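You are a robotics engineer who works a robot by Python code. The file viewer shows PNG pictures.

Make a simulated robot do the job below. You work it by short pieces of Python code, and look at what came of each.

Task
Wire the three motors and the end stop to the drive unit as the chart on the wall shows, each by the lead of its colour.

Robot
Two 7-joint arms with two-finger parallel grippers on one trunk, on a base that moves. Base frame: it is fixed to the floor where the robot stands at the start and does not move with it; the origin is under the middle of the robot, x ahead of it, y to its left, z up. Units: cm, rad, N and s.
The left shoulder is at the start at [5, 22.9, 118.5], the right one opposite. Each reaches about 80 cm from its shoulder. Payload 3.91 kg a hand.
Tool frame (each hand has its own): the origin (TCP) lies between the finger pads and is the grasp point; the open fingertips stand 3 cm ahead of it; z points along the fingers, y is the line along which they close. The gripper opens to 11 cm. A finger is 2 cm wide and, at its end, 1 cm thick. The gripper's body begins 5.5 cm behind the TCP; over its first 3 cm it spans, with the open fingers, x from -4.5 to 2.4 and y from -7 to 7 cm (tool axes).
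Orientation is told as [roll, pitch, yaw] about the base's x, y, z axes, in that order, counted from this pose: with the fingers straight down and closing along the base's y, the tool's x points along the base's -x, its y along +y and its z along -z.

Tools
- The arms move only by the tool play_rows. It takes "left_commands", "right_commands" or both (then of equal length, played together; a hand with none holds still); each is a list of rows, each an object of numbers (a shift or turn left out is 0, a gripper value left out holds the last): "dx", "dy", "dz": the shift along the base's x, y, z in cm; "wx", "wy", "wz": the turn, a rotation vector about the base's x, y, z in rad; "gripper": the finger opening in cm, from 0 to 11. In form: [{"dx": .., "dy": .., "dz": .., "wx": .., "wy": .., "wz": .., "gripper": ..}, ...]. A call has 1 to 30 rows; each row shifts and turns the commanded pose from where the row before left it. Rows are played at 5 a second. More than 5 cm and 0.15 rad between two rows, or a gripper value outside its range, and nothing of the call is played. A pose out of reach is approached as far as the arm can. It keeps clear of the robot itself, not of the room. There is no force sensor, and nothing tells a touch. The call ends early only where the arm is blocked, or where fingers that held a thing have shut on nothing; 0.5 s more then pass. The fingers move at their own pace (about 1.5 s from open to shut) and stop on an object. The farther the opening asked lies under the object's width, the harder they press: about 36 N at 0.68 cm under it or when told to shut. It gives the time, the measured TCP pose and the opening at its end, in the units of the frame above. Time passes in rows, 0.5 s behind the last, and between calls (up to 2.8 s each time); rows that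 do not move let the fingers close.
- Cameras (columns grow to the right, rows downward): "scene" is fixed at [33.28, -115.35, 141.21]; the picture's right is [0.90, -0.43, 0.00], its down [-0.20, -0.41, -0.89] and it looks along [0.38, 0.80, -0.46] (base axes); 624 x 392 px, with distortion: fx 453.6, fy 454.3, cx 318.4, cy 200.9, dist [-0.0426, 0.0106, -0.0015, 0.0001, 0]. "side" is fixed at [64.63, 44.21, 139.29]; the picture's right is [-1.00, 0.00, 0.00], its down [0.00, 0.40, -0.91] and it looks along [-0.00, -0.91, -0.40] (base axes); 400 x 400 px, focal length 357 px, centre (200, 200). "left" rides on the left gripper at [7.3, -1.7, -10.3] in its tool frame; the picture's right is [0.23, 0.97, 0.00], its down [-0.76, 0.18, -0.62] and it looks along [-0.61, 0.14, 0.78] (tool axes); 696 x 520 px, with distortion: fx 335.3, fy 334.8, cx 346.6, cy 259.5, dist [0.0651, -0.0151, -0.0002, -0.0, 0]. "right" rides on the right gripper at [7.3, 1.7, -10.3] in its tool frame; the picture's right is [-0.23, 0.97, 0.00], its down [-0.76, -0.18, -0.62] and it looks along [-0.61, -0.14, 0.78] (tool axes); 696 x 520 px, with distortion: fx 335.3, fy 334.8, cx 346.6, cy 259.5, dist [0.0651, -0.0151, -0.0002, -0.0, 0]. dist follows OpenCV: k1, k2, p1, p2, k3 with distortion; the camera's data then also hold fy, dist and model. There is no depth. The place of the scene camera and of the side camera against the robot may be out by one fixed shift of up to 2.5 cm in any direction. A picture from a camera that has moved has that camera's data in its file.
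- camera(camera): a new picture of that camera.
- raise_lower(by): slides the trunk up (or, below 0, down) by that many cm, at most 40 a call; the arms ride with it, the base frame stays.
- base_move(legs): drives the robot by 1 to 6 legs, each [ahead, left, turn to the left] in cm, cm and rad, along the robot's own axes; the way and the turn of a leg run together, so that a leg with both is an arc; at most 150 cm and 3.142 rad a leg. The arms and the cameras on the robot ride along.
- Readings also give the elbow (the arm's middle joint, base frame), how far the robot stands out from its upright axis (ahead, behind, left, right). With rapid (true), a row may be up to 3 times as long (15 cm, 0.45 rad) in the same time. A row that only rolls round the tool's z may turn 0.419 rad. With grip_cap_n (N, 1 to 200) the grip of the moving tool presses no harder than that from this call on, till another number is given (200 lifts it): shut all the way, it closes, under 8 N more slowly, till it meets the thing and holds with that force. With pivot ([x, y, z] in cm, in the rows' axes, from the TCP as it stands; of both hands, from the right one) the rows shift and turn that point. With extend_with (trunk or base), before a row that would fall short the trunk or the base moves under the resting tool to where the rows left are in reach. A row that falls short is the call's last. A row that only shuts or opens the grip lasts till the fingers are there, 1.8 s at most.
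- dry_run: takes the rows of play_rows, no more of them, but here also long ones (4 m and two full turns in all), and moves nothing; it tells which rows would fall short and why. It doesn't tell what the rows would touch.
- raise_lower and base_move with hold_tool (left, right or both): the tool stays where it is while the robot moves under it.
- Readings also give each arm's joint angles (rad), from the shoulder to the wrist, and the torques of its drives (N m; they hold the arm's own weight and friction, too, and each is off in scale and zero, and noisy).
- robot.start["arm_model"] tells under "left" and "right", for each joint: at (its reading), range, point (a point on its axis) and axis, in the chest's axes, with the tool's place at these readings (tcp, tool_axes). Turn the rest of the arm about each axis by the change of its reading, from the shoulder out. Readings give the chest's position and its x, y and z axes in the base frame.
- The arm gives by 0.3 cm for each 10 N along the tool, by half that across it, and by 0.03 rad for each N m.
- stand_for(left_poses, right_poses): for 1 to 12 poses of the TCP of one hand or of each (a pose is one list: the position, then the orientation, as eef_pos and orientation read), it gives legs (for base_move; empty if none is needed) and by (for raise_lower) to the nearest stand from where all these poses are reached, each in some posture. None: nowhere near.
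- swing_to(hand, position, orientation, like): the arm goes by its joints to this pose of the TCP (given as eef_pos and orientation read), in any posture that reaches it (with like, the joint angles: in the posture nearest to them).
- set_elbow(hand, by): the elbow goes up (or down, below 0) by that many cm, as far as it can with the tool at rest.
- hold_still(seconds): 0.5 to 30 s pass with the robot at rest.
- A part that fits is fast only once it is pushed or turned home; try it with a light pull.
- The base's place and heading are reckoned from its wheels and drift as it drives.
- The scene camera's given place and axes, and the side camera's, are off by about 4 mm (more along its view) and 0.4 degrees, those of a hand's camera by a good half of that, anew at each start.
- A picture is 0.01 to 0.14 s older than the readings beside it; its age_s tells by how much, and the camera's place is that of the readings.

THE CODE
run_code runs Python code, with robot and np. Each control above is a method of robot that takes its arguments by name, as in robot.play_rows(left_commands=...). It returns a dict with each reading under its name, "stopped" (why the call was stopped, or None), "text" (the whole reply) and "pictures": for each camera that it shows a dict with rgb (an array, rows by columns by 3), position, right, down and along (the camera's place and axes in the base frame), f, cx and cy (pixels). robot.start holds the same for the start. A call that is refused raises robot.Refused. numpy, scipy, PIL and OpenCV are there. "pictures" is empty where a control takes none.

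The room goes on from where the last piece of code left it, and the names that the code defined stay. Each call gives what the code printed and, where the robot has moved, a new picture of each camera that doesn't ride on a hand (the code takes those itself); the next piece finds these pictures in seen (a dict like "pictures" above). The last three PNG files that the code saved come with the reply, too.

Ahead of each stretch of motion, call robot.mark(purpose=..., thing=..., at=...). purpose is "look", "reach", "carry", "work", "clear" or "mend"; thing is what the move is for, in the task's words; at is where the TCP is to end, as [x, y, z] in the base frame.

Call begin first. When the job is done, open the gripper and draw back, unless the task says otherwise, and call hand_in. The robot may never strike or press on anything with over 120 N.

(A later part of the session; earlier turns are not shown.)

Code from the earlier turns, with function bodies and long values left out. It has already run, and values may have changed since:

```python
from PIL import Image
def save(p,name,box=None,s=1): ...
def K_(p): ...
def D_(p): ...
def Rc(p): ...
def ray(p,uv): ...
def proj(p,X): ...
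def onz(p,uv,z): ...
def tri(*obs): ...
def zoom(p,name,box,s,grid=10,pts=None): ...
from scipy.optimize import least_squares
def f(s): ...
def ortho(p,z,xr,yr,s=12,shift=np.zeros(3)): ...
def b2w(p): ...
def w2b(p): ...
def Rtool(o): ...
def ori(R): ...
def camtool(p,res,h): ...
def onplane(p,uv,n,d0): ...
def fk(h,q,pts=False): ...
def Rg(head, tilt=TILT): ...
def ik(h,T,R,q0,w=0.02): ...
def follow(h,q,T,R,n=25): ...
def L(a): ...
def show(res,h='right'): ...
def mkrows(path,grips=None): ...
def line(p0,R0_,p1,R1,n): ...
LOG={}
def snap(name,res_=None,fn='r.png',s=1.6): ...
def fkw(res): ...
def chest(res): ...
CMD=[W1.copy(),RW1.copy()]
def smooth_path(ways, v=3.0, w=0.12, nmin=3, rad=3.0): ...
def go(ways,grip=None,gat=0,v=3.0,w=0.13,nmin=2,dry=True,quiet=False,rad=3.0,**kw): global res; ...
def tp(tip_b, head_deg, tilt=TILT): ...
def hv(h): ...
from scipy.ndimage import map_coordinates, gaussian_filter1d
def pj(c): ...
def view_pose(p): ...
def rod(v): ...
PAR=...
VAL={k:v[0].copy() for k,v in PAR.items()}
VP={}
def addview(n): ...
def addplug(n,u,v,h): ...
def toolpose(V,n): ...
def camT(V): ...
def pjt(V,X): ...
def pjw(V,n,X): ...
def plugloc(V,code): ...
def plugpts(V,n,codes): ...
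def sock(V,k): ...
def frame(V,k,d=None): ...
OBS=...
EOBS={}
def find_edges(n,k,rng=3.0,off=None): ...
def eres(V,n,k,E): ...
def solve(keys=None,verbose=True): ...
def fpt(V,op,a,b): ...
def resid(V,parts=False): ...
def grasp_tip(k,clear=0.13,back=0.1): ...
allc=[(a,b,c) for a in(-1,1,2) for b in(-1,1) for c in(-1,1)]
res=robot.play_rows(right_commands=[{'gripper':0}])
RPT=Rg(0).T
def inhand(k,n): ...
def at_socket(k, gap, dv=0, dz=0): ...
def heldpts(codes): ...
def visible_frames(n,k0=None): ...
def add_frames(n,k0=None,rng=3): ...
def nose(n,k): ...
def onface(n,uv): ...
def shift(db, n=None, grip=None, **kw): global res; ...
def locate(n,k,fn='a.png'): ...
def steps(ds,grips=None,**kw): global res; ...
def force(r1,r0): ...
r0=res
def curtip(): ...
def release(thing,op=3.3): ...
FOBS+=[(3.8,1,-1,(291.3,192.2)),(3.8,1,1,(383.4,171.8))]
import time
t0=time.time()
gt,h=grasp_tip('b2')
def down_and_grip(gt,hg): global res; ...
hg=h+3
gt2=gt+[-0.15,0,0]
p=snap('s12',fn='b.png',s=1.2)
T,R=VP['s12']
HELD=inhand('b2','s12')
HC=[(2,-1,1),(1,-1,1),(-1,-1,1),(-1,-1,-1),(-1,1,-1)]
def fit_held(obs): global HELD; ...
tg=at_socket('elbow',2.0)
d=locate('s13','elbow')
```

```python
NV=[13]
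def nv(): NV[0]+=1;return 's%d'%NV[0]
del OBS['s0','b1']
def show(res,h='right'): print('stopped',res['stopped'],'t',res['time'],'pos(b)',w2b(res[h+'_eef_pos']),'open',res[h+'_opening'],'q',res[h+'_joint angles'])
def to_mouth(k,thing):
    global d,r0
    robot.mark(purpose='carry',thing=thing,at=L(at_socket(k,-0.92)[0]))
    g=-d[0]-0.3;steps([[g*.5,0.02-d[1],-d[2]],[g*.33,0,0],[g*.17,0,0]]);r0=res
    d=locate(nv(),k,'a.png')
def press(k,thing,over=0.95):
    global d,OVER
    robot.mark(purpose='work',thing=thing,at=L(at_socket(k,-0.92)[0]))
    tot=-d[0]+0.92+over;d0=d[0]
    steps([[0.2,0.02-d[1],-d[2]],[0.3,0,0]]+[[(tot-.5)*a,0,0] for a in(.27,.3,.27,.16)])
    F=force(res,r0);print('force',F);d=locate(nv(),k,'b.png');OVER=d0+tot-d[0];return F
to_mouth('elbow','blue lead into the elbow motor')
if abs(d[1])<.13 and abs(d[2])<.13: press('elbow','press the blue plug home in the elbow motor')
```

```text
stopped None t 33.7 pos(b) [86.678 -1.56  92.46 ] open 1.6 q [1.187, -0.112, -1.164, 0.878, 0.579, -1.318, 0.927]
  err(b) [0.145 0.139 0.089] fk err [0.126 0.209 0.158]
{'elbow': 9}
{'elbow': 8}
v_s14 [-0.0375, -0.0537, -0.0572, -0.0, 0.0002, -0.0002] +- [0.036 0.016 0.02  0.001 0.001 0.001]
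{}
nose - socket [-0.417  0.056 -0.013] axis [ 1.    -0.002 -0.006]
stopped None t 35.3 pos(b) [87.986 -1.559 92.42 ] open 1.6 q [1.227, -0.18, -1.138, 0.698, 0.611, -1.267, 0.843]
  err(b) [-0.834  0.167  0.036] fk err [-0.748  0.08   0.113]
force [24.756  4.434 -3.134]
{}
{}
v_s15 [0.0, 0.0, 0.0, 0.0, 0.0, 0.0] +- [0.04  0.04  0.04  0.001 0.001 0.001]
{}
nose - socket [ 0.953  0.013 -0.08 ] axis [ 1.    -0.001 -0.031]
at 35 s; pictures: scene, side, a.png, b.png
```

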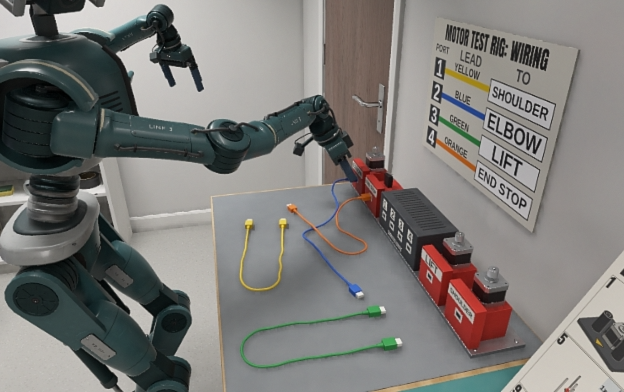

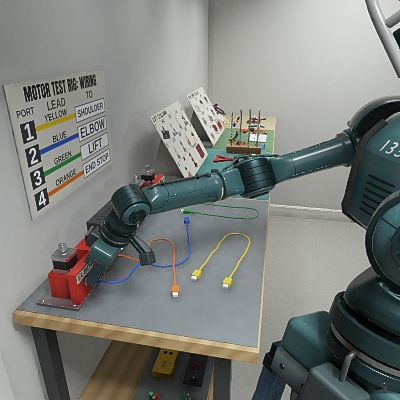

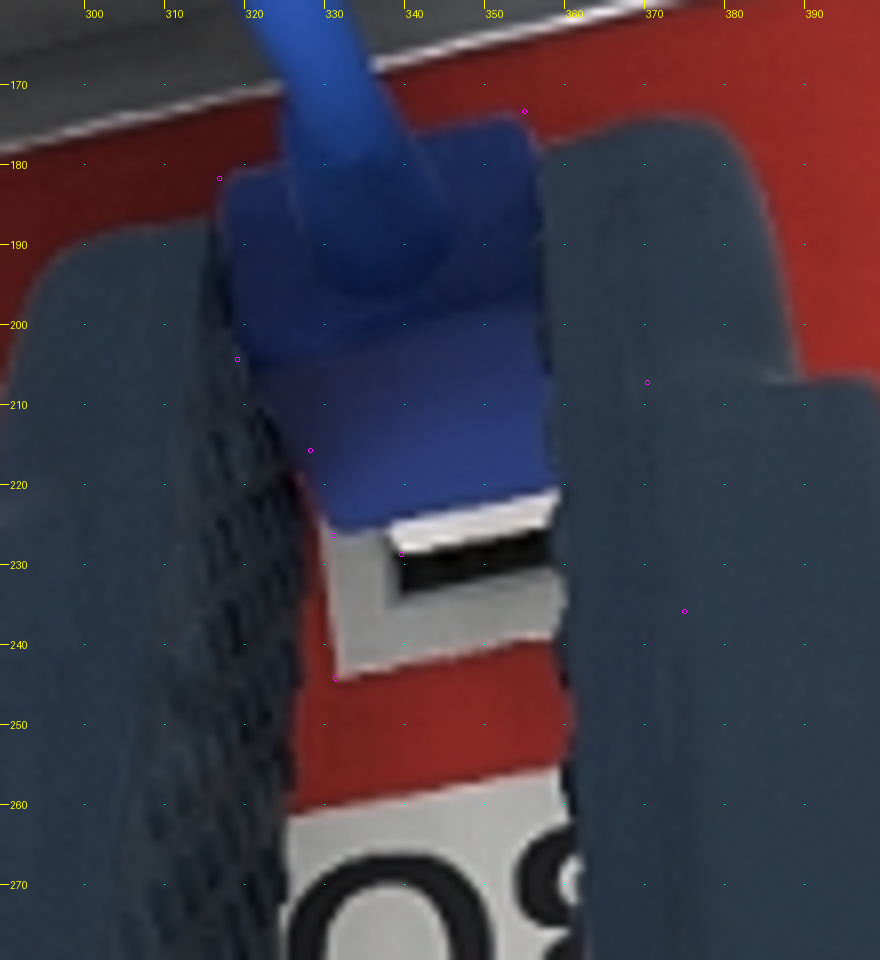

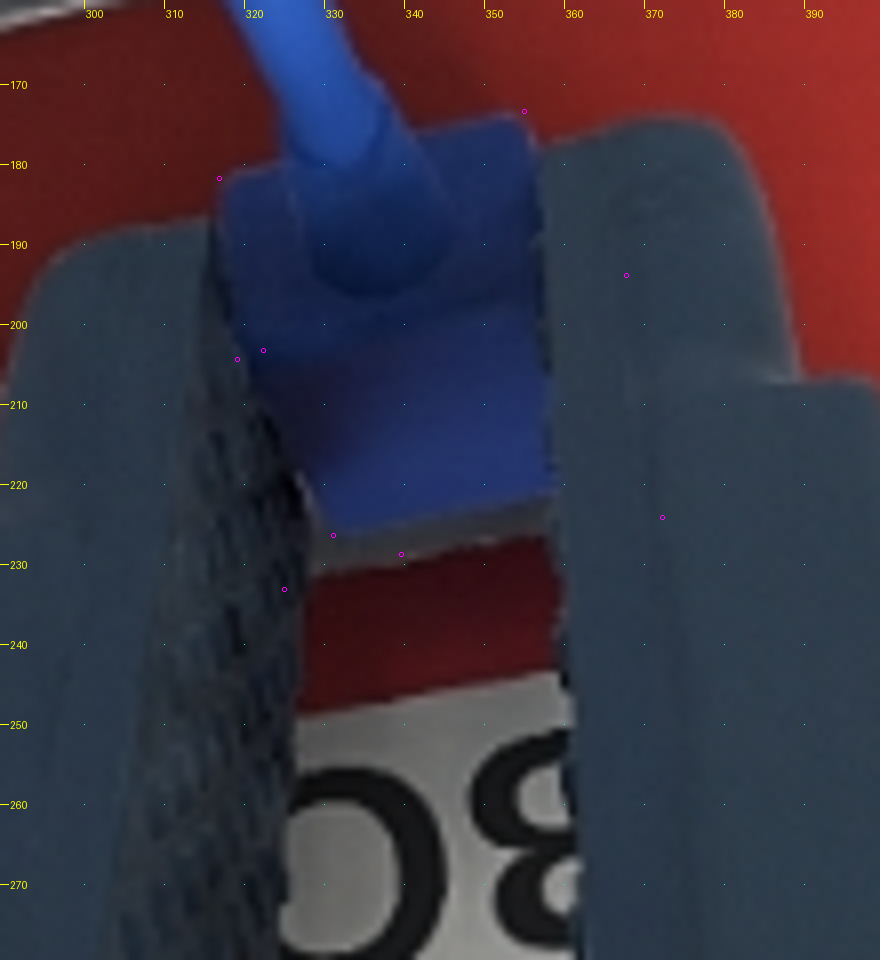

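```python
def pull(k,thing):
    global d
    robot.mark(purpose='work',thing=thing,at=L(at_socket(k,-0.92)[0]))
    steps([[-(OVER+0.2)/3,0,0]]*3)
    F=force(res,r0);print('force',F);d=locate(nv(),k,'c.png');return F
F=pull('elbow','light pull on the blue plug in the elbow motor')
if d[0]>0.8 and F[0]<-1.5:
    release('blue plug in the elbow motor')
    gt,h=grasp_tip('o1');print(gt,h)
    robot.mark(purpose='reach',thing='orange lead',at=L(tp(gt,h)[0]))
    go([tp(curtip()+[-2.5,0,4.8],2),tp(gt+[3,-1,8.5],h-15),tp(gt+[0,0,4]-1.0*hv(h),h)],grip=3.8,gat=4,w=0.14)
    n=nv();p=snap(n,fn='b.png',s=1.2);addview(n)
    zoom(p,'a.png',(290,95,390,195),8,pts=pjw(VAL,n,plugpts(VAL,'o1',allc)))
```

```text
stopped None t 36.2 pos(b) [87.869 -1.778 92.48 ] open 1.6 q [1.199, -0.134, -1.148, 0.805, 0.579, -1.276, 0.888]
  err(b) [ 0.166 -0.048  0.096] fk err [0.187 0.053 0.005]
force [-0.947 -0.999 -0.397]
{}
{}
v_s16 [0.0, 0.0, 0.0, 0.0, 0.0, 0.0] +- [0.04  0.04  0.04  0.001 0.001 0.001]
{}
nose - socket [ 0.879 -0.046  0.035] axis [1.    0.003 0.001]
at 36 s; pictures: scene, side, c.png
```

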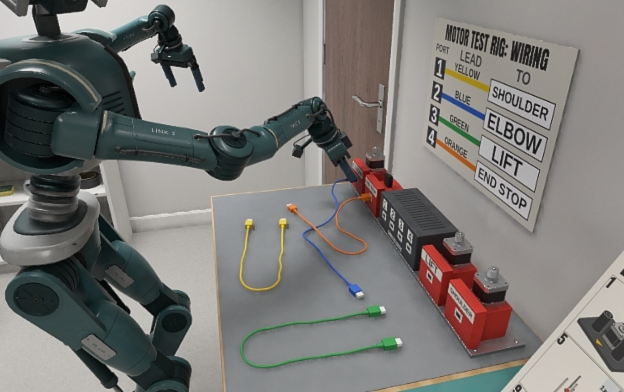

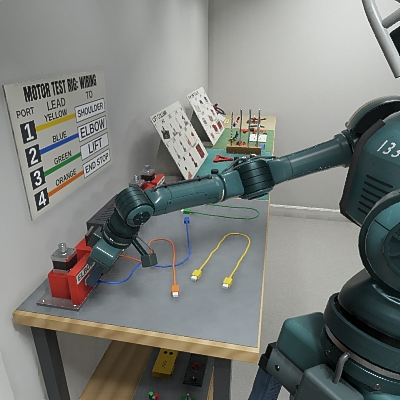

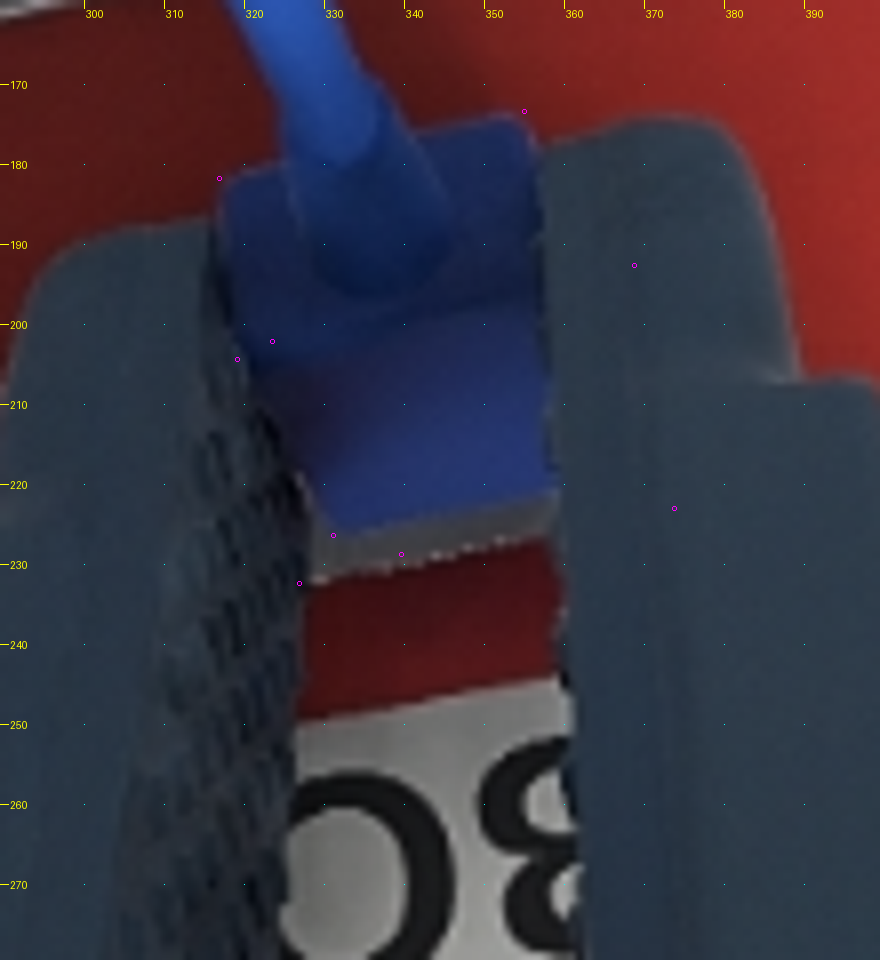

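```python
def strip(n):
    # row of the socket frame's upper edge in the gap between the fingers
    g=LOG[n]['rgb'].astype(float);out=[]
    for x in (336,340,344,348,352):
        ys=np.arange(222,275,.1)-(x-344)*0.19
        out.append(np.stack([map_coordinates(g[...,c],[ys,np.full_like(ys,x)],order=1) for c in range(3)],1))
    pr=np.mean(out,0);gr=np.linalg.norm(gaussian_filter1d(pr,6,axis=0,order=1),axis=1)
    from scipy.signal import find_peaks
    pk,_=find_peaks(gr,height=.6);return np.round(222+pk*.1,1)
for n in ('s7','s8','s9','s10','s15','s16'): print(n,strip(n))
steps([[-0.17,0,0]]);F=force(res,r0);print(F);d=locate(nv(),'elbow',None);print(strip('s%d'%NV[0]))
if d[0]>0.8 and F[0]<-1.5:
    release('blue plug in the elbow motor')
    gt,h=grasp_tip('o1');print(gt,h)
    robot.mark(purpose='reach',thing='orange lead',at=L(tp(gt,h)[0]))
    go([tp(curtip()+[-2.5,0,4.8],2),tp(gt+[3,-1,8.5],h-15),tp(gt+[0,0,4]-1.0*hv(h),h)],grip=3.8,gat=4,w=0.14)
    n=nv();p=snap(n,fn='b.png',s=1.2);addview(n)
    zoom(p,'a.png',(290,95,390,195),8,pts=pjw(VAL,n,plugpts(VAL,'o1',allc)))
```

```text
s7 [224.6 232.5 234.2 251.1 261.9 264.8 270.3 273.5]
s8 [224.8 230.1 247.2 258.3 261.6 265.5 267.5 269.9 273.7]
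s9 [224.8 229.8 246.9 257.8 261.5 265.6 267.7 270.  273.9]
s10 [224.8 228.5 230.2 247.4 258.7 262.4 265.6 267.6 271.1 273.8]
s15 [224.4 229.  246.  254.3 259.8 267.  270.5 273.8]
s16 [224.  227.9 229.6 246.8 256.3 259.7 261.6 267.2 272.9]
stopped None t 36.6 pos(b) [87.859 -1.78  92.46 ] open 1.6 q [1.197, -0.131, -1.15, 0.813, 0.574, -1.274, 0.894]
  err(b) [ 0.326 -0.049  0.076] fk err [0.352 0.071 0.026]
[-6.838 -2.477  0.612]
{}
{}
v_s17 [0.0, 0.0, 0.0, 0.0, 0.0, 0.0] +- [0.04  0.04  0.04  0.001 0.001 0.001]
{}
nose - socket [ 0.853 -0.019  0.02 ] axis [1.    0.003 0.007]
[224.  227.8 229.6 247.  256.3 259.7 261.6 267.2 273.1]
stopped None t 37.4 pos(b) [87.585 -1.593 92.39 ] open 3.27 q [1.197, -0.133, -1.15, 0.815, 0.578, -1.288, 0.892]
  err(b) [0.052 0.138 0.006] fk err [-0.01   0.012  0.035]
[72.159 -6.995 85.863] 105.96637017061205
stopped None t 41.5 pos(b) [72.846 -9.473 92.52 ] open 3.77 q [1.056, 0.403, -1.075, 1.403, 1.494, -1.449, -1.004]
  rows 18 err(b) [-0.    -0.075  0.059] fk err [-0.056 -0.112  0.04 ] rot [ 0.001 -0.002 -0.   ]
at 41 s; pictures: scene, side, b.png, a.png
```

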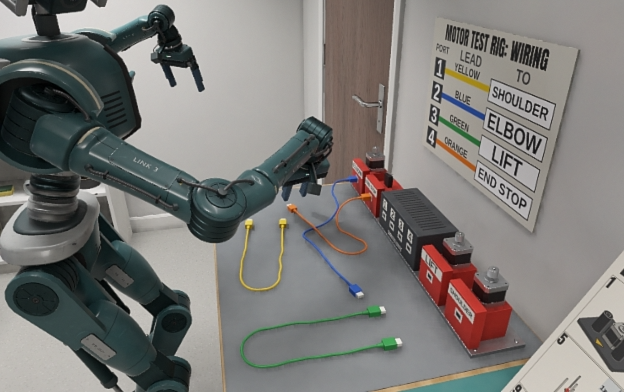

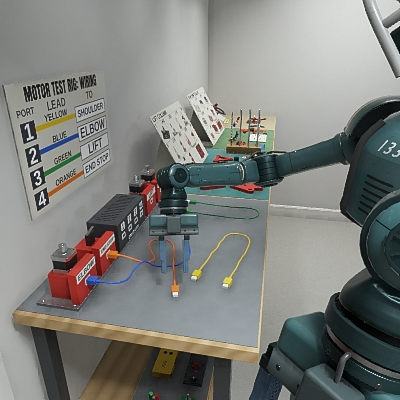

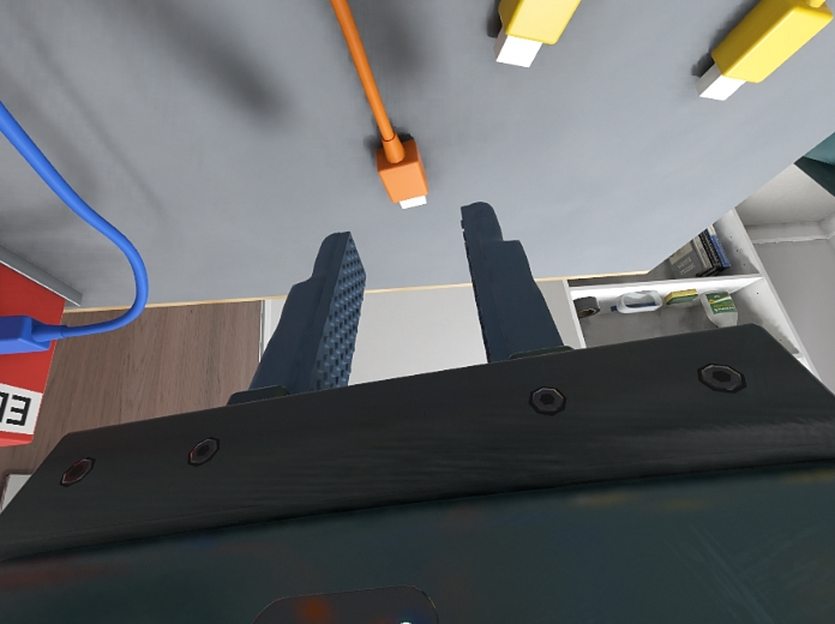

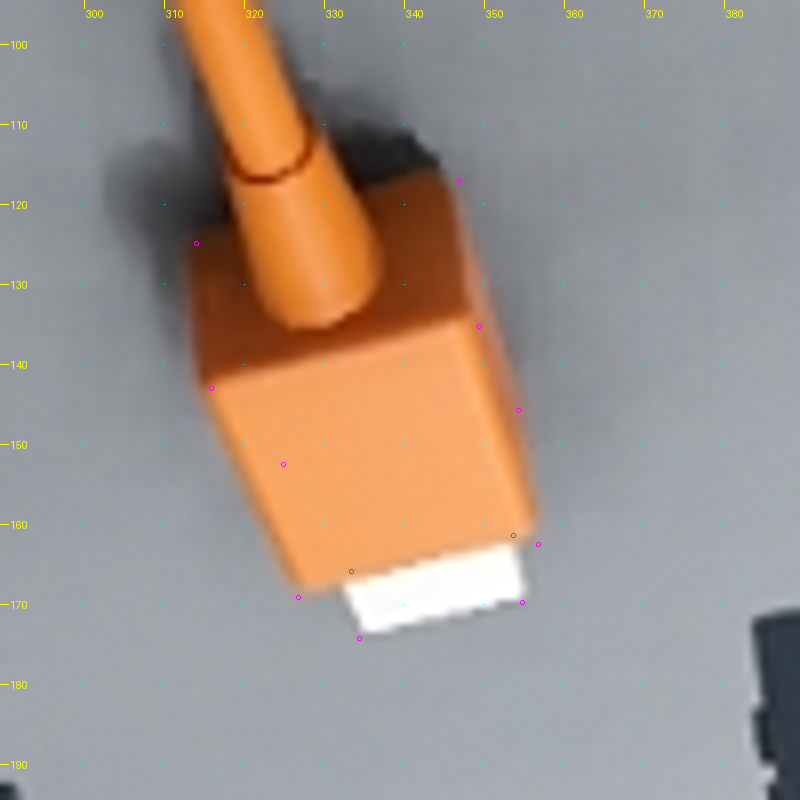

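```python
def refit(k,n,obs):
    addplug(k+n,VAL[k][0],VAL[k][1],np.degrees(VAL[k][2]));OBS[n,k+n]=obs;solve([k+n],verbose=[k+n]);return k+n
def edge_pts(n,segs,rng=2.5):
    # segs: list of (A,B) pixel pairs; returns for each the found points
    g=LOG[n]['rgb'].astype(float);out=[]
    for A,B,al in segs:
        t=(B-A)/np.linalg.norm(B-A);nn=np.array([t[1],-t[0]]);pts=[]
        for a in al:
            q=A+(B-A)*a;s=np.arange(-rng-2,rng+2.01,.1)
            pr=np.mean([np.stack([map_coordinates(g[...,c],[q[1]+s*nn[1]+j*t[1],q[0]+s*nn[0]+j*t[0]],order=1) for c in range(3)],1) for j in(-.7,0,.7)],0)
            gr=np.linalg.norm(gaussian_filter1d(pr,6,axis=0,order=1),axis=1);i=20+np.argmax(gr[20:-20])
            if gr[i]>1.0 and 20<i<len(s)-21: pts.append(q+s[i]*nn)
        out.append(np.array(pts).reshape(-1,2))
    return out
def tip_corner(n):
    g=LOG[n]['rgb'].astype(float).min(2);ys=np.arange(215,240,.1);rows=[]
    pr=np.mean([map_coordinates(g,[ys-(x-348)*.2,np.full_like(ys,x)],order=1) for x in range(343,355)],0)
    i=np.argmax(gaussian_filter1d(pr,12));dd=gaussian_filter1d(pr,6,order=1)
    y1=ys[i+np.argmin(dd[i:i+40])];y0=ys[i-40+np.argmax(dd[i-40:i])]
    xs=np.arange(333,346,.1);ym=(y0+y1)/2+1.75
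    px=map_coordinates(g,[ym-(xs-339.3)*.2,xs],order=1);x0=xs[np.argmax(gaussian_filter1d(px,6,order=1))]+0.6
    return (round(x0,2),round(y1-(x0-348)*.2,2)),round(y1-y0,2)
for m in ('s4','s6','s12','s14'): print(m,tip_corner(m))
def grip_plug(k,thing):
    global HELD,gt,h
    gt,h=grasp_tip(k,clear=0.10,back=0.15)
    robot.mark(purpose='reach',thing=thing,at=L(tp(gt,h)[0]))
    down_and_grip(gt,h)
    m=nv();p=snap(m,fn=None);addview(m);T,R=VP[m];print('tip centre',T+3*R[:,2],gt)
    HELD=inhand(k,m);HELD[0][1]=0.03
    tc=tip_corner(m);print(tc);fit_held({(2,-1,1):tc[0]})
    zoom(p,'a.png',(290,160,400,250),8,pts=pjt(VAL,heldpts(HC)))
k=refit('o1',n,{(-1,-1,1):(314.2,142.7),(-1,1,1):(348.3,133.8),(1,-1,1):(326.6,168.7),(1,1,1):(357,161.3),(-1,-1,-1):(312.3,124),(-1,1,-1):(345.5,115.3),(2,-1,1):(334.7,173.7),(2,1,1):(355.2,169)})
grip_plug(k,'orange lead')
```

```text
s4 ((np.float64(339.8), np.float64(230.14)), np.float64(4.5))
s6 ((np.float64(340.3), np.float64(229.94)), np.float64(4.6))
s12 ((np.float64(339.5), np.float64(229.0)), np.float64(4.1))
s14 ((np.float64(339.3), np.float64(229.04)), np.float64(4.1))
o1s18 [72.1749, -6.9691, 1.8774] +- [0.014 0.019 0.009]
{}
stopped None t 43.3 pos(b) [72.614 -8.664 88.4  ] open 1.58 q [1.021, 0.368, -1.129, 1.332, 1.475, -1.386, -1.072]
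tip centre [72.137 -7.227 85.893] [72.22  -7.112 85.833]
plug in tool [-0.153 -0.113  3.206] rel. to fingertips [ 0.235 -0.113 -0.102] tilt 29.692567435024095
((np.float64(340.3), np.float64(232.24)), np.float64(4.3))
held shift [ 0.07  -0.021  0.052 -0.006] res [ 0.063 -0.369]
at 43 s; pictures: scene, side, a.png
```

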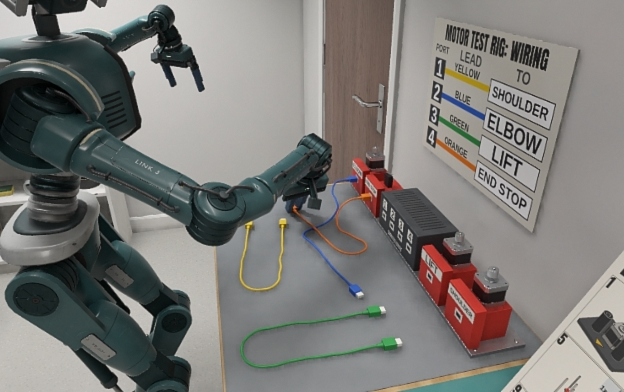

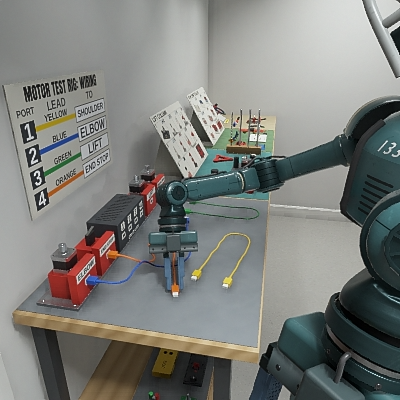

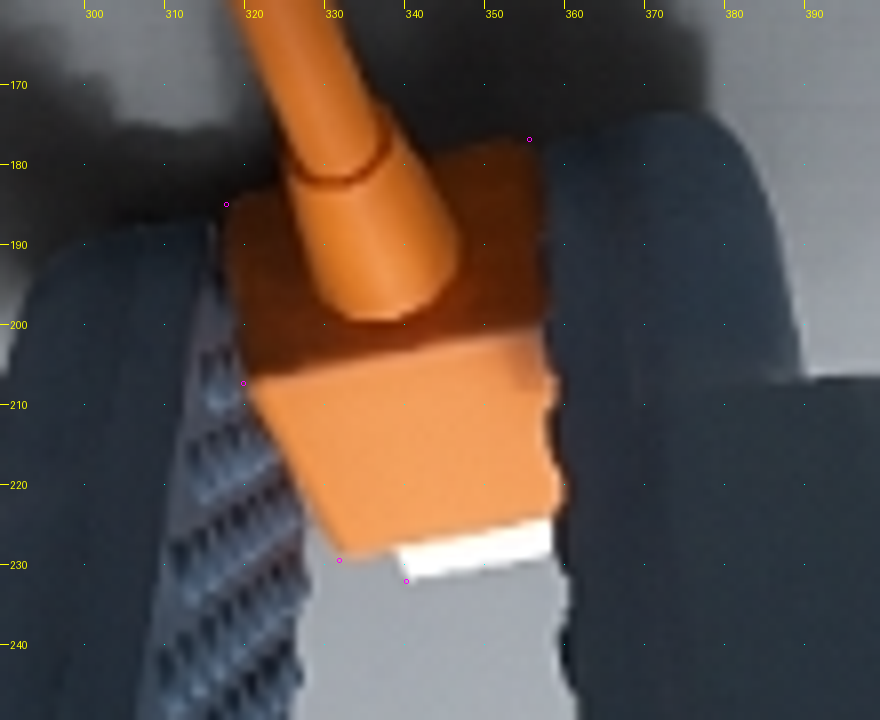

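```python
tg=at_socket('p4',1.6)
robot.mark(purpose='carry',thing='orange lead to port 4',at=L(tg[0]))
go([tp(gt+[0,-1.5,6],h-8),tp([72,-24,98],50),tp([77,-35.5,94],5),tg],v=2.6,w=0.13,rad=5)
d=locate(nv(),'p4');save(LOG['s%d'%NV[0]],'b.png',s=1.2)
```

```text
stopped None t 48.1 pos(b) [ 85.621 -35.759  92.35 ] open 1.58 q [1.0, 0.737, -0.962, 1.389, 0.878, -1.236, 0.527]
  rows 22 err(b) [ 0.167  0.034 -0.017] fk err [ 0.007 -0.169 -0.163] rot [-0.002  0.005 -0.002]
{'p1': 36, 'p2': 36, 'p4': 12, 'lift': 34, 'shoulder': 36}
{'p1': 36, 'p2': 36, 'p4': 12, 'lift': 34, 'shoulder': 36}
v_s20 [0.0228, 0.0577, -0.0052, 0.0006, -0.0, -0.001] +- [0.005 0.007 0.006 0.    0.001 0.   ]
{}
nose - socket [-1.508 -0.066 -0.102] axis [ 1.     0.001 -0.005]
at 48 s; pictures: scene, side, a.png, b.png
```

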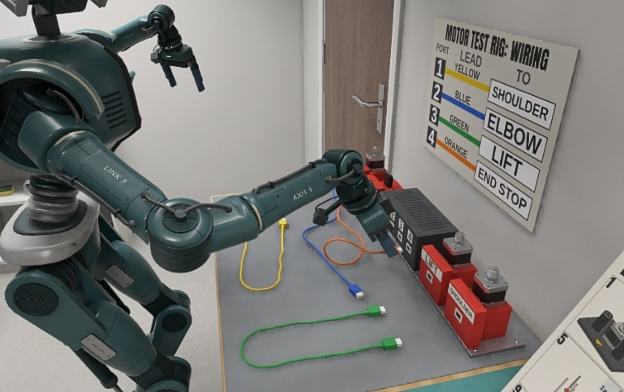

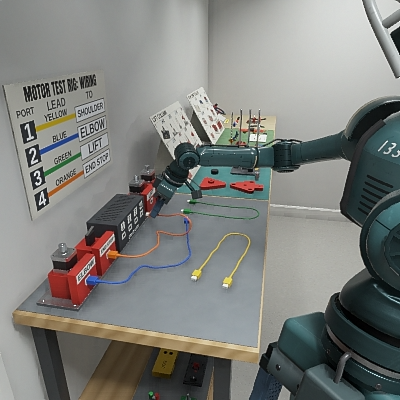

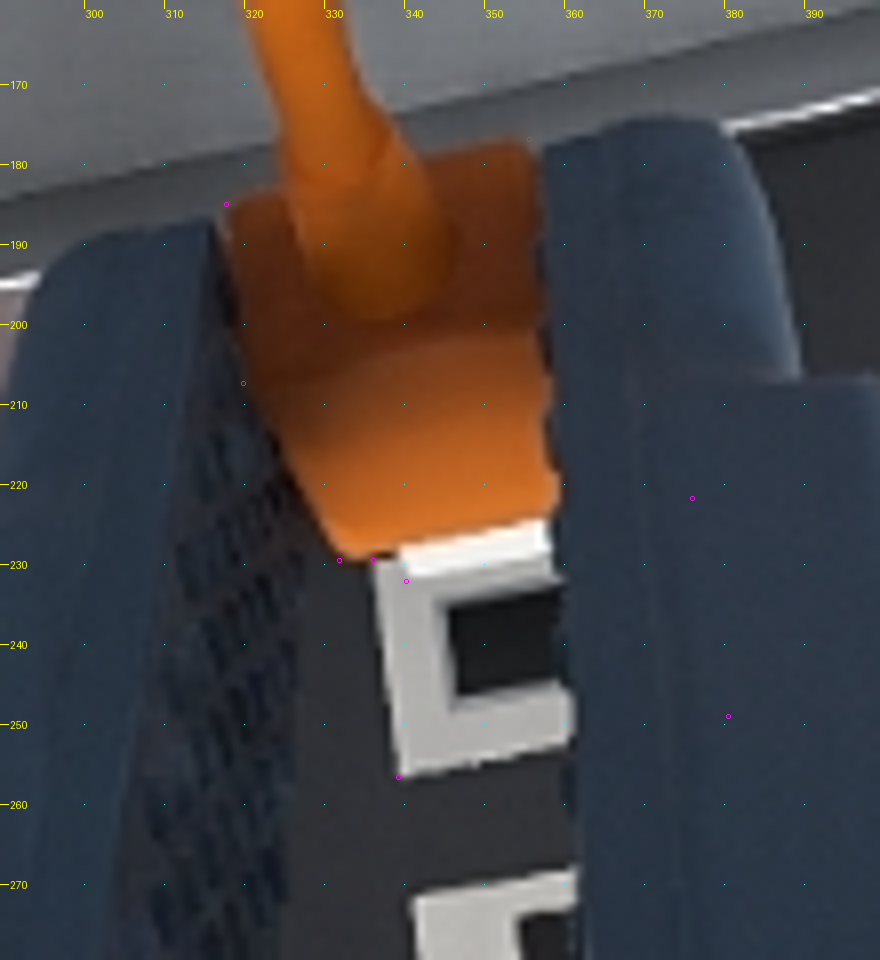

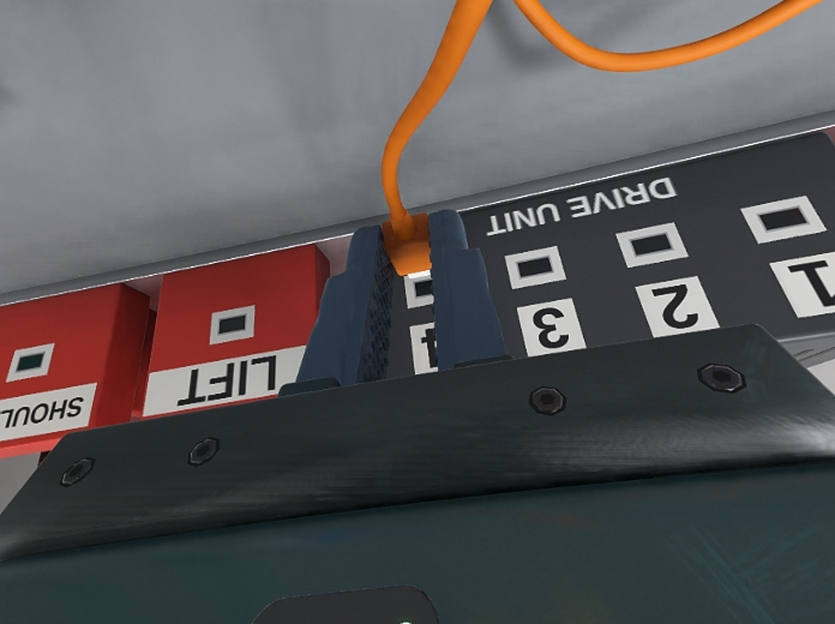

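```python
def cur(): return 's%d'%NV[0]
def pull(k,thing):
    global d
    robot.mark(purpose='work',thing=thing,at=L(at_socket(k,-0.92)[0]))
    steps([[-(OVER+0.27)/3,0,0]]*3)
    F=force(res,r0);print('force',F);d=locate(nv(),k,'c.png');return F
def sheet():
    A=Image.new('RGB',(1500,545))
    for i,f_ in enumerate('abc'): A.paste(Image.open(f_+'.png').resize((500,545)),(500*i,0))
    import os
    for f_ in 'abc': os.remove(f_+'.png')
    A.save('sheet.png')
def seat(k,col,where):
    to_mouth(k,f'{col} lead into {where}');print(tip_corner(cur()))
    if not(abs(d[1])<.13 and abs(d[2])<.13): return False
    press(k,f'press the {col} plug home in {where}');print(strip(cur()))
    if d[0]<0.84: return False
    F=pull(k,f'light pull on the {col} plug in {where}');print(strip(cur()));sheet()
    return d[0]>0.82
print(seat('p4','orange','port 4'))
```

```text
stopped None t 49.2 pos(b) [ 86.764 -35.701  92.56 ] open 1.58 q [1.023, 0.703, -0.962, 1.332, 0.88, -1.232, 0.501]
  err(b) [0.101 0.001 0.09 ] fk err [-0.085 -0.013 -0.012]
{'p2': 36, 'p4': 7, 'lift': 36}
{'p2': 36, 'p4': 6, 'lift': 35}
v_s21 [0.0479, -0.0109, -0.0684, 0.0008, 0.0002, -0.0002] +- [0.007 0.01  0.007 0.001 0.001 0.001]
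{}
nose - socket [-0.384  0.034  0.096] axis [ 1.     0.002 -0.004]
((np.float64(340.8), np.float64(232.14)), np.float64(4.3))
stopped None t 50.6 pos(b) [ 87.41  -35.616  92.56 ] open 1.58 q [1.061, 0.651, -0.965, 1.225, 0.909, -1.258, 0.435]
  err(b) [-1.507  0.093  0.186] fk err [-1.695 -0.012  0.328]
force [39.368 -0.993 -5.88 ]
{'p2': 36, 'p4': 7, 'lift': 36}
{'p2': 36, 'p4': 8, 'lift': 36}
v_s22 [-0.0054, -0.0071, -0.0927, 0.0012, 0.0002, -0.0008] +- [0.007 0.009 0.007 0.001 0.001 0.001]
{}
nose - socket [ 0.139  0.107 -0.04 ] axis [ 0.999  0.009 -0.048]
[223.2 227.  230.3 232.3 238.2 240.3 256.6 261.4 265.8 268.  273.1]
False
at 51 s; pictures: scene, side, a.png, b.png
```

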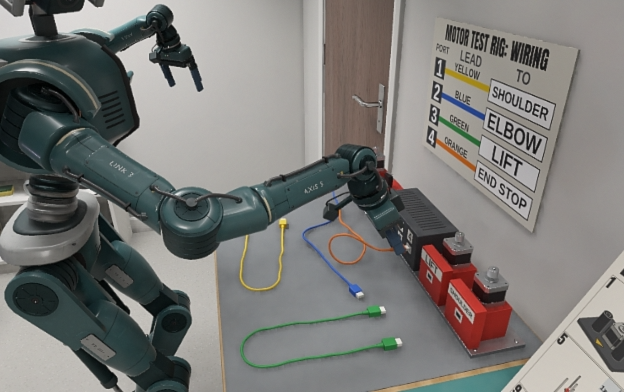

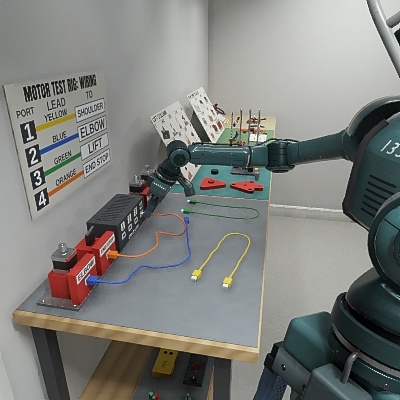

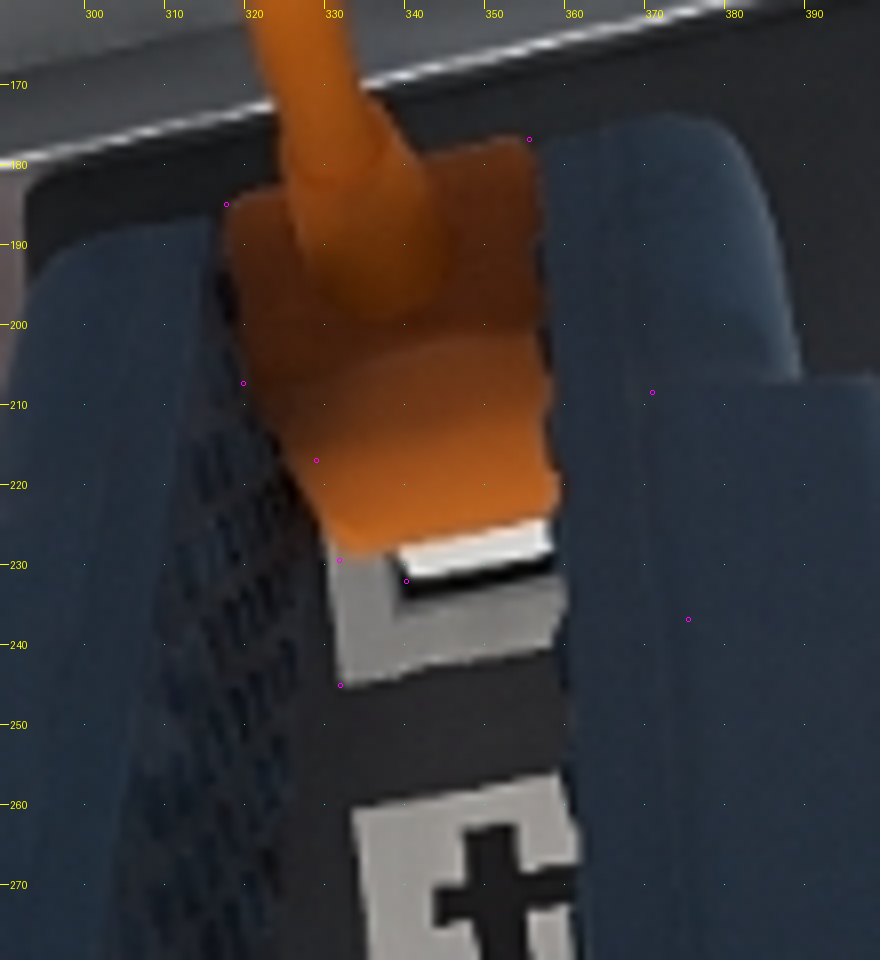

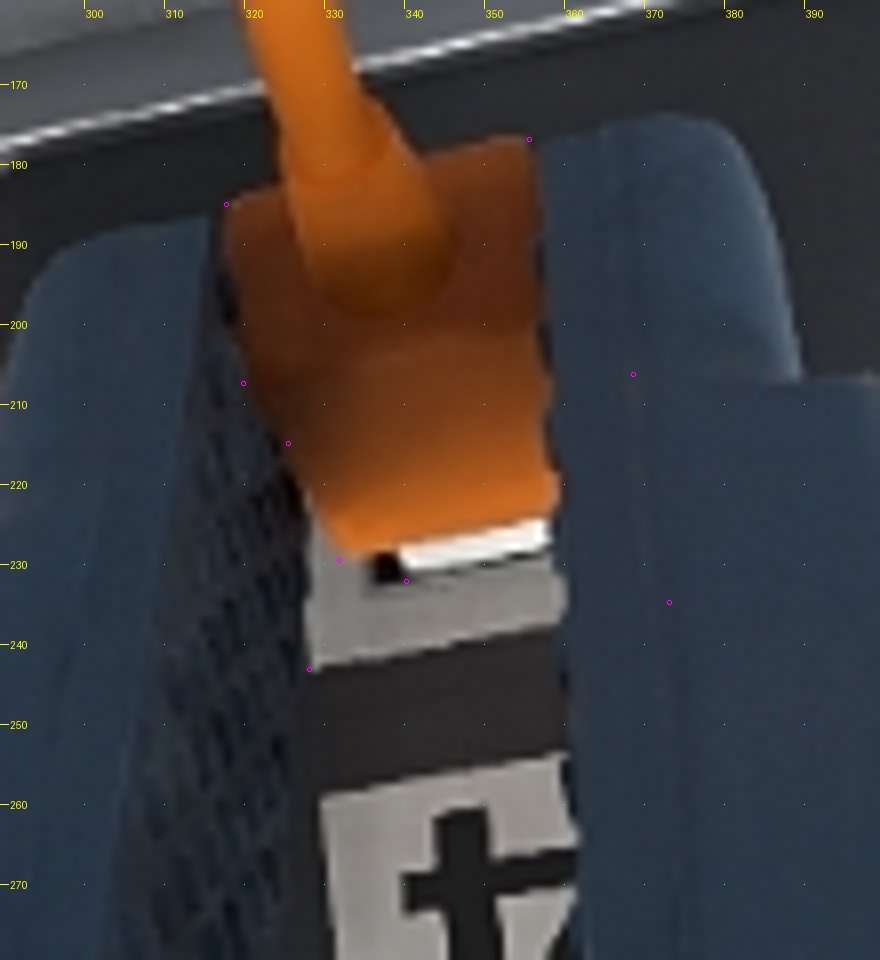

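```python
robot.mark(purpose='mend',thing='orange plug caught on the rim of port 4',at=L(at_socket('p4',0.15)[0]))
print(OVER)
steps([[-.7,0,0],[-.7,0,0],[-(OVER+0.3-1.4),-0.05,0]]);r0=res
d=locate(nv(),'p4');tc=tip_corner(cur());print(tc)
```

```text
1.7308073662953412
stopped None t 52.3 pos(b) [ 86.843 -35.736  92.42 ] open 1.58 q [1.021, 0.693, -0.955, 1.318, 0.873, -1.23, 0.494]
  err(b) [-0.044  0.03   0.046] fk err [-0.135  0.177 -0.035]
{'p2': 36, 'p4': 13, 'lift': 36}
{'p2': 36, 'p4': 12, 'lift': 36}
v_s23 [0.0896, 0.0031, 0.0235, 0.0008, -0.0001, -0.0003] +- [0.007 0.009 0.007 0.001 0.001 0.001]
{}
nose - socket [-0.176  0.106  0.01 ] axis [ 1.     0.002 -0.003]
((np.float64(340.5), np.float64(232.2)), np.float64(4.3))
at 53 s; pictures: scene, side, a.png
```

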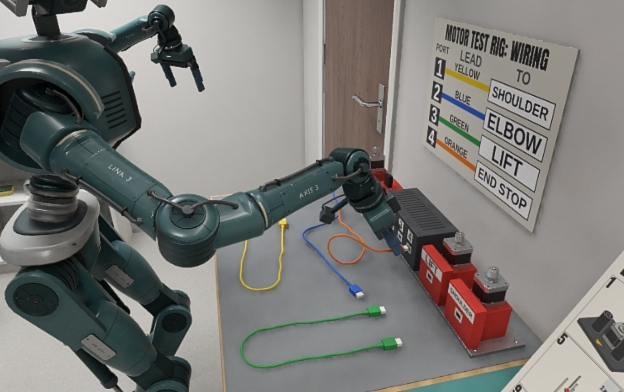

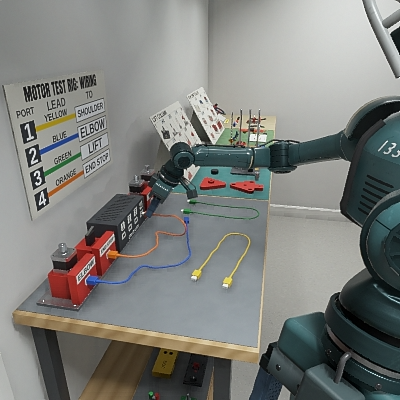

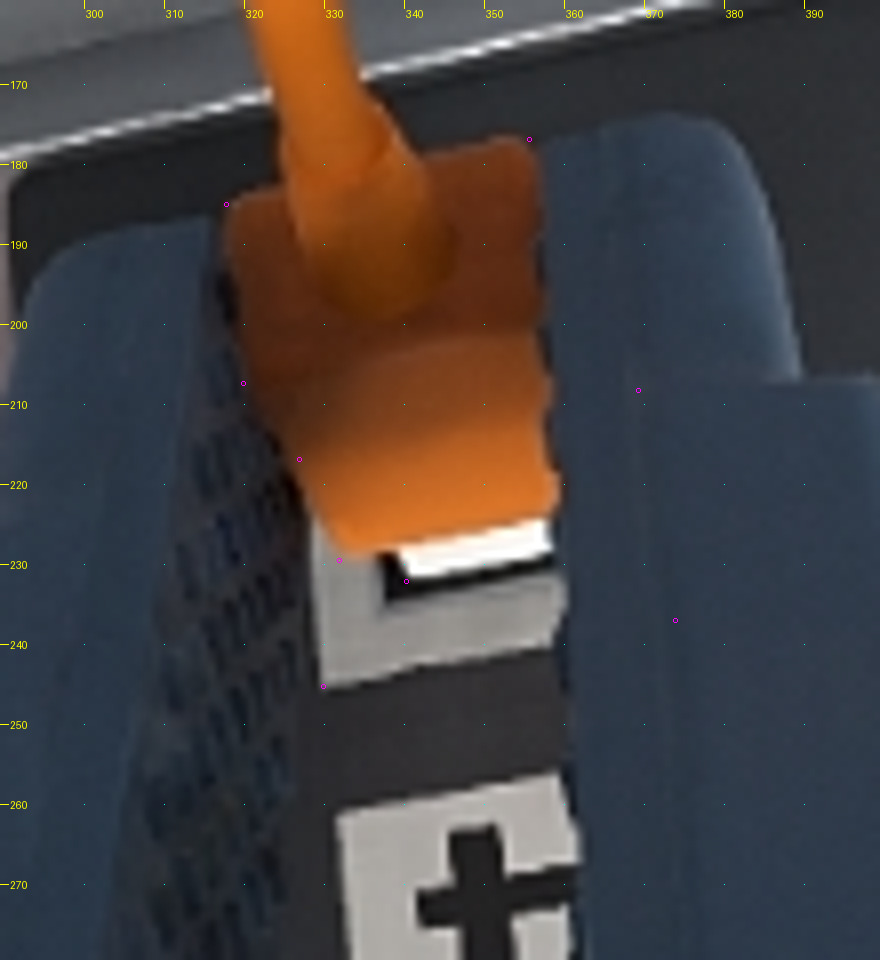

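```python
HELD=(HELD[0]+RPT@[-0.05,0.01,0.027],HELD[1]);fit_held({(2,-1,1):(340.6,232.15)});d=nose(cur(),'p4')
def enter(k):
    global d,OVER
    d0=d[0];tot=-d0+0.33
    steps([[tot*.15,0.01-d[1],-d[2]],[tot*.25,0,0],[tot*.6,0,0]])
    F=force(res,r0);print('force',F);d=locate(nv(),k,'a.png');OVER=d0+tot-d[0];print('over',OVER)
enter('p4')
```

```text
held shift [ 0.004  0.011 -0.001  0.   ] res [-0.068  0.016]
nose - socket [-0.222  0.127  0.037] axis [ 1.     0.002 -0.003]
stopped None t 53.5 pos(b) [ 87.281 -35.776  92.39 ] open 1.58 q [1.03, 0.681, -0.953, 1.288, 0.88, -1.227, 0.476]
  err(b) [-0.158  0.105  0.053] fk err [-0.259  0.153  0.035]
force [ 3.303 -0.116  0.156]
{'p2': 36, 'lift': 36}
{'p2': 36, 'lift': 36, 'p4': 4}
v_s24 [0.0139, -0.0719, -0.0311, -0.0003, 0.0002, 0.0] +- [0.007 0.01  0.007 0.001 0.001 0.001]
{}
nose - socket [ 0.153 -0.033  0.002] axis [ 1.     0.001 -0.008]
over 0.1765820305433357
at 53 s; pictures: scene, side, a.png
```

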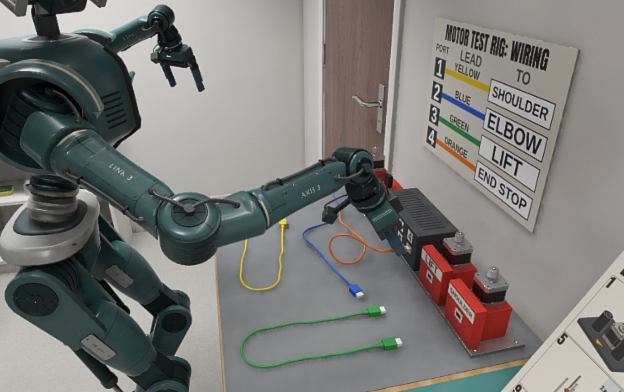

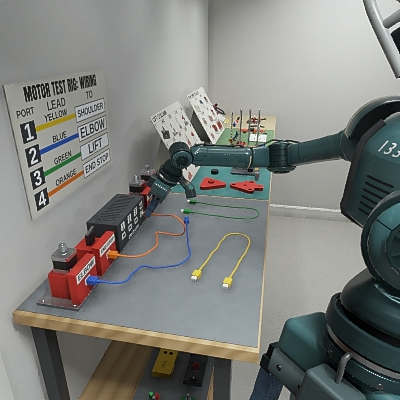

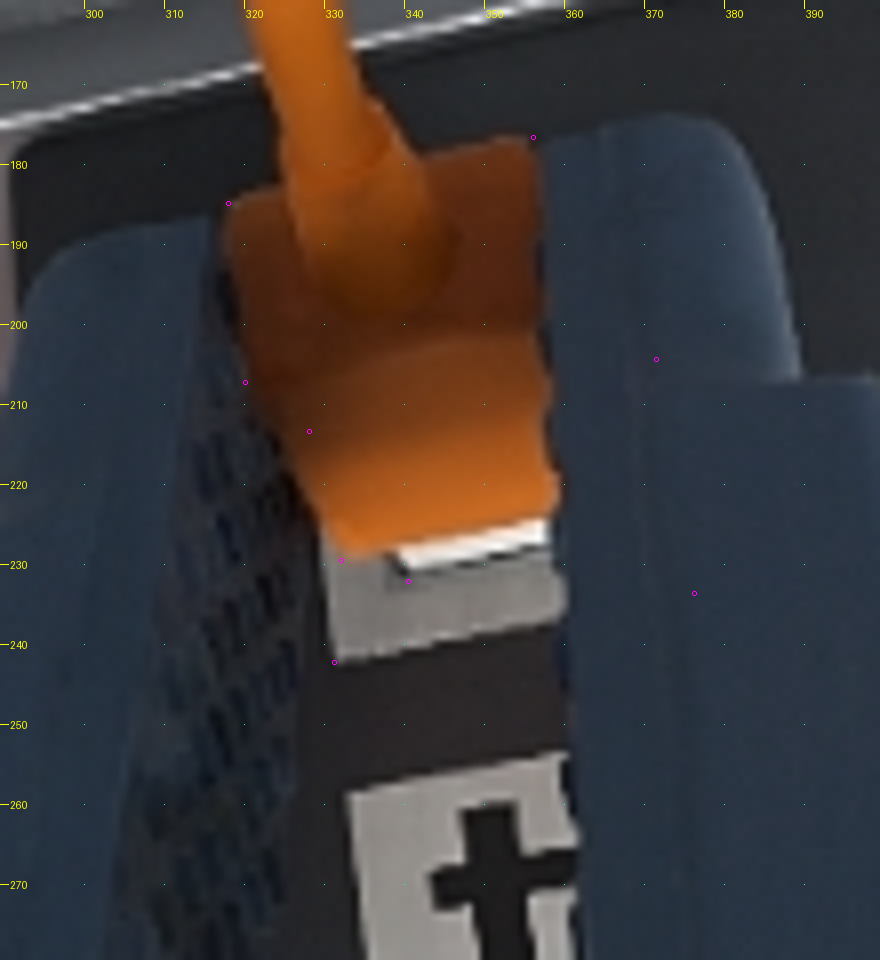

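```python
def push(k,amt,n=2,fn='b.png'):
    global d,OVER
    d0=d[0];steps([[amt/n,0,0]]*n);F=force(res,r0);print('force',F);d=locate(nv(),k,fn);OVER+=amt-(d[0]-d0);print('over',OVER,strip(cur()));return F
robot.mark(purpose='work',thing='press the orange plug home in port 4',at=L(at_socket('p4',-0.92)[0]))
push('p4',0.6)
if d[0]>0.3:
    push('p4',0.92-d[0]+0.92-OVER,3)
    if d[0]>0.84:
        pull('p4','light pull on the orange plug in port 4');print(strip(cur()));sheet()
```

```text
stopped None t 54.2 pos(b) [ 87.642 -35.791  92.37 ] open 1.58 q [1.042, 0.667, -0.955, 1.255, 0.887, -1.23, 0.456]
  err(b) [-0.397  0.087  0.033] fk err [-0.421 -0.091  0.039]
force [10.889 -1.037 -0.594]
{'p2': 36, 'lift': 36}
{'p2': 36, 'lift': 36}
v_s25 [0.0024, 0.0266, 0.0339, 0.0007, -0.0, -0.0002] +- [0.007 0.009 0.007 0.001 0.001 0.001]
{}
nose - socket [ 0.458 -0.044 -0.002] axis [ 1.     0.005 -0.017]
over 0.4715716808268449 [226.9 235.  237.1 253.7 258.4 265.5 270.7]
stopped None t 55.0 pos(b) [ 88.07  -35.834  92.5  ] open 1.58 q [1.056, 0.641, -0.955, 1.21, 0.888, -1.234, 0.44]
  err(b) [-0.879  0.042  0.163] fk err [-0.876  0.09   0.014]
force [21.17  -0.194 -3.015]
{'p2': 36, 'lift': 36}
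{'p2': 36, 'lift': 36}
v_s26 [0.0385, 0.0206, -0.0263, 0.0008, -0.0, -0.0002] +- [0.006 0.009 0.006 0.001 0.001 0.001]
{}
nose - socket [ 0.921 -0.034 -0.016] axis [ 1.    -0.    -0.026]
over 0.919392978821986 [227.3 230.8 232.7 249.3 254.4 261.5 266.8]
stopped None t 55.9 pos(b) [ 87.951 -35.757  92.32 ] open 1.58 q [1.035, 0.668, -0.949, 1.262, 0.871, -1.215, 0.463]
  err(b) [ 0.192  0.123 -0.017] fk err [0.182 0.013 0.008]
force [-2.529  0.007 -0.391]
{'p2': 36, 'lift': 36}
{'p2': 36, 'lift': 36}
v_s27 [0.0667, 0.0359, 0.0103, 0.0007, -0.0, 0.0001] +- [0.006 0.009 0.006 0.001 0.001 0.001]
{}
nose - socket [ 0.919 -0.028  0.003] axis [1.    0.003 0.003]
[227.3 230.8 232.7 249.8 255.  259.9 262.2 267.5]
at 56 s; pictures: scene, side, sheet.png
```

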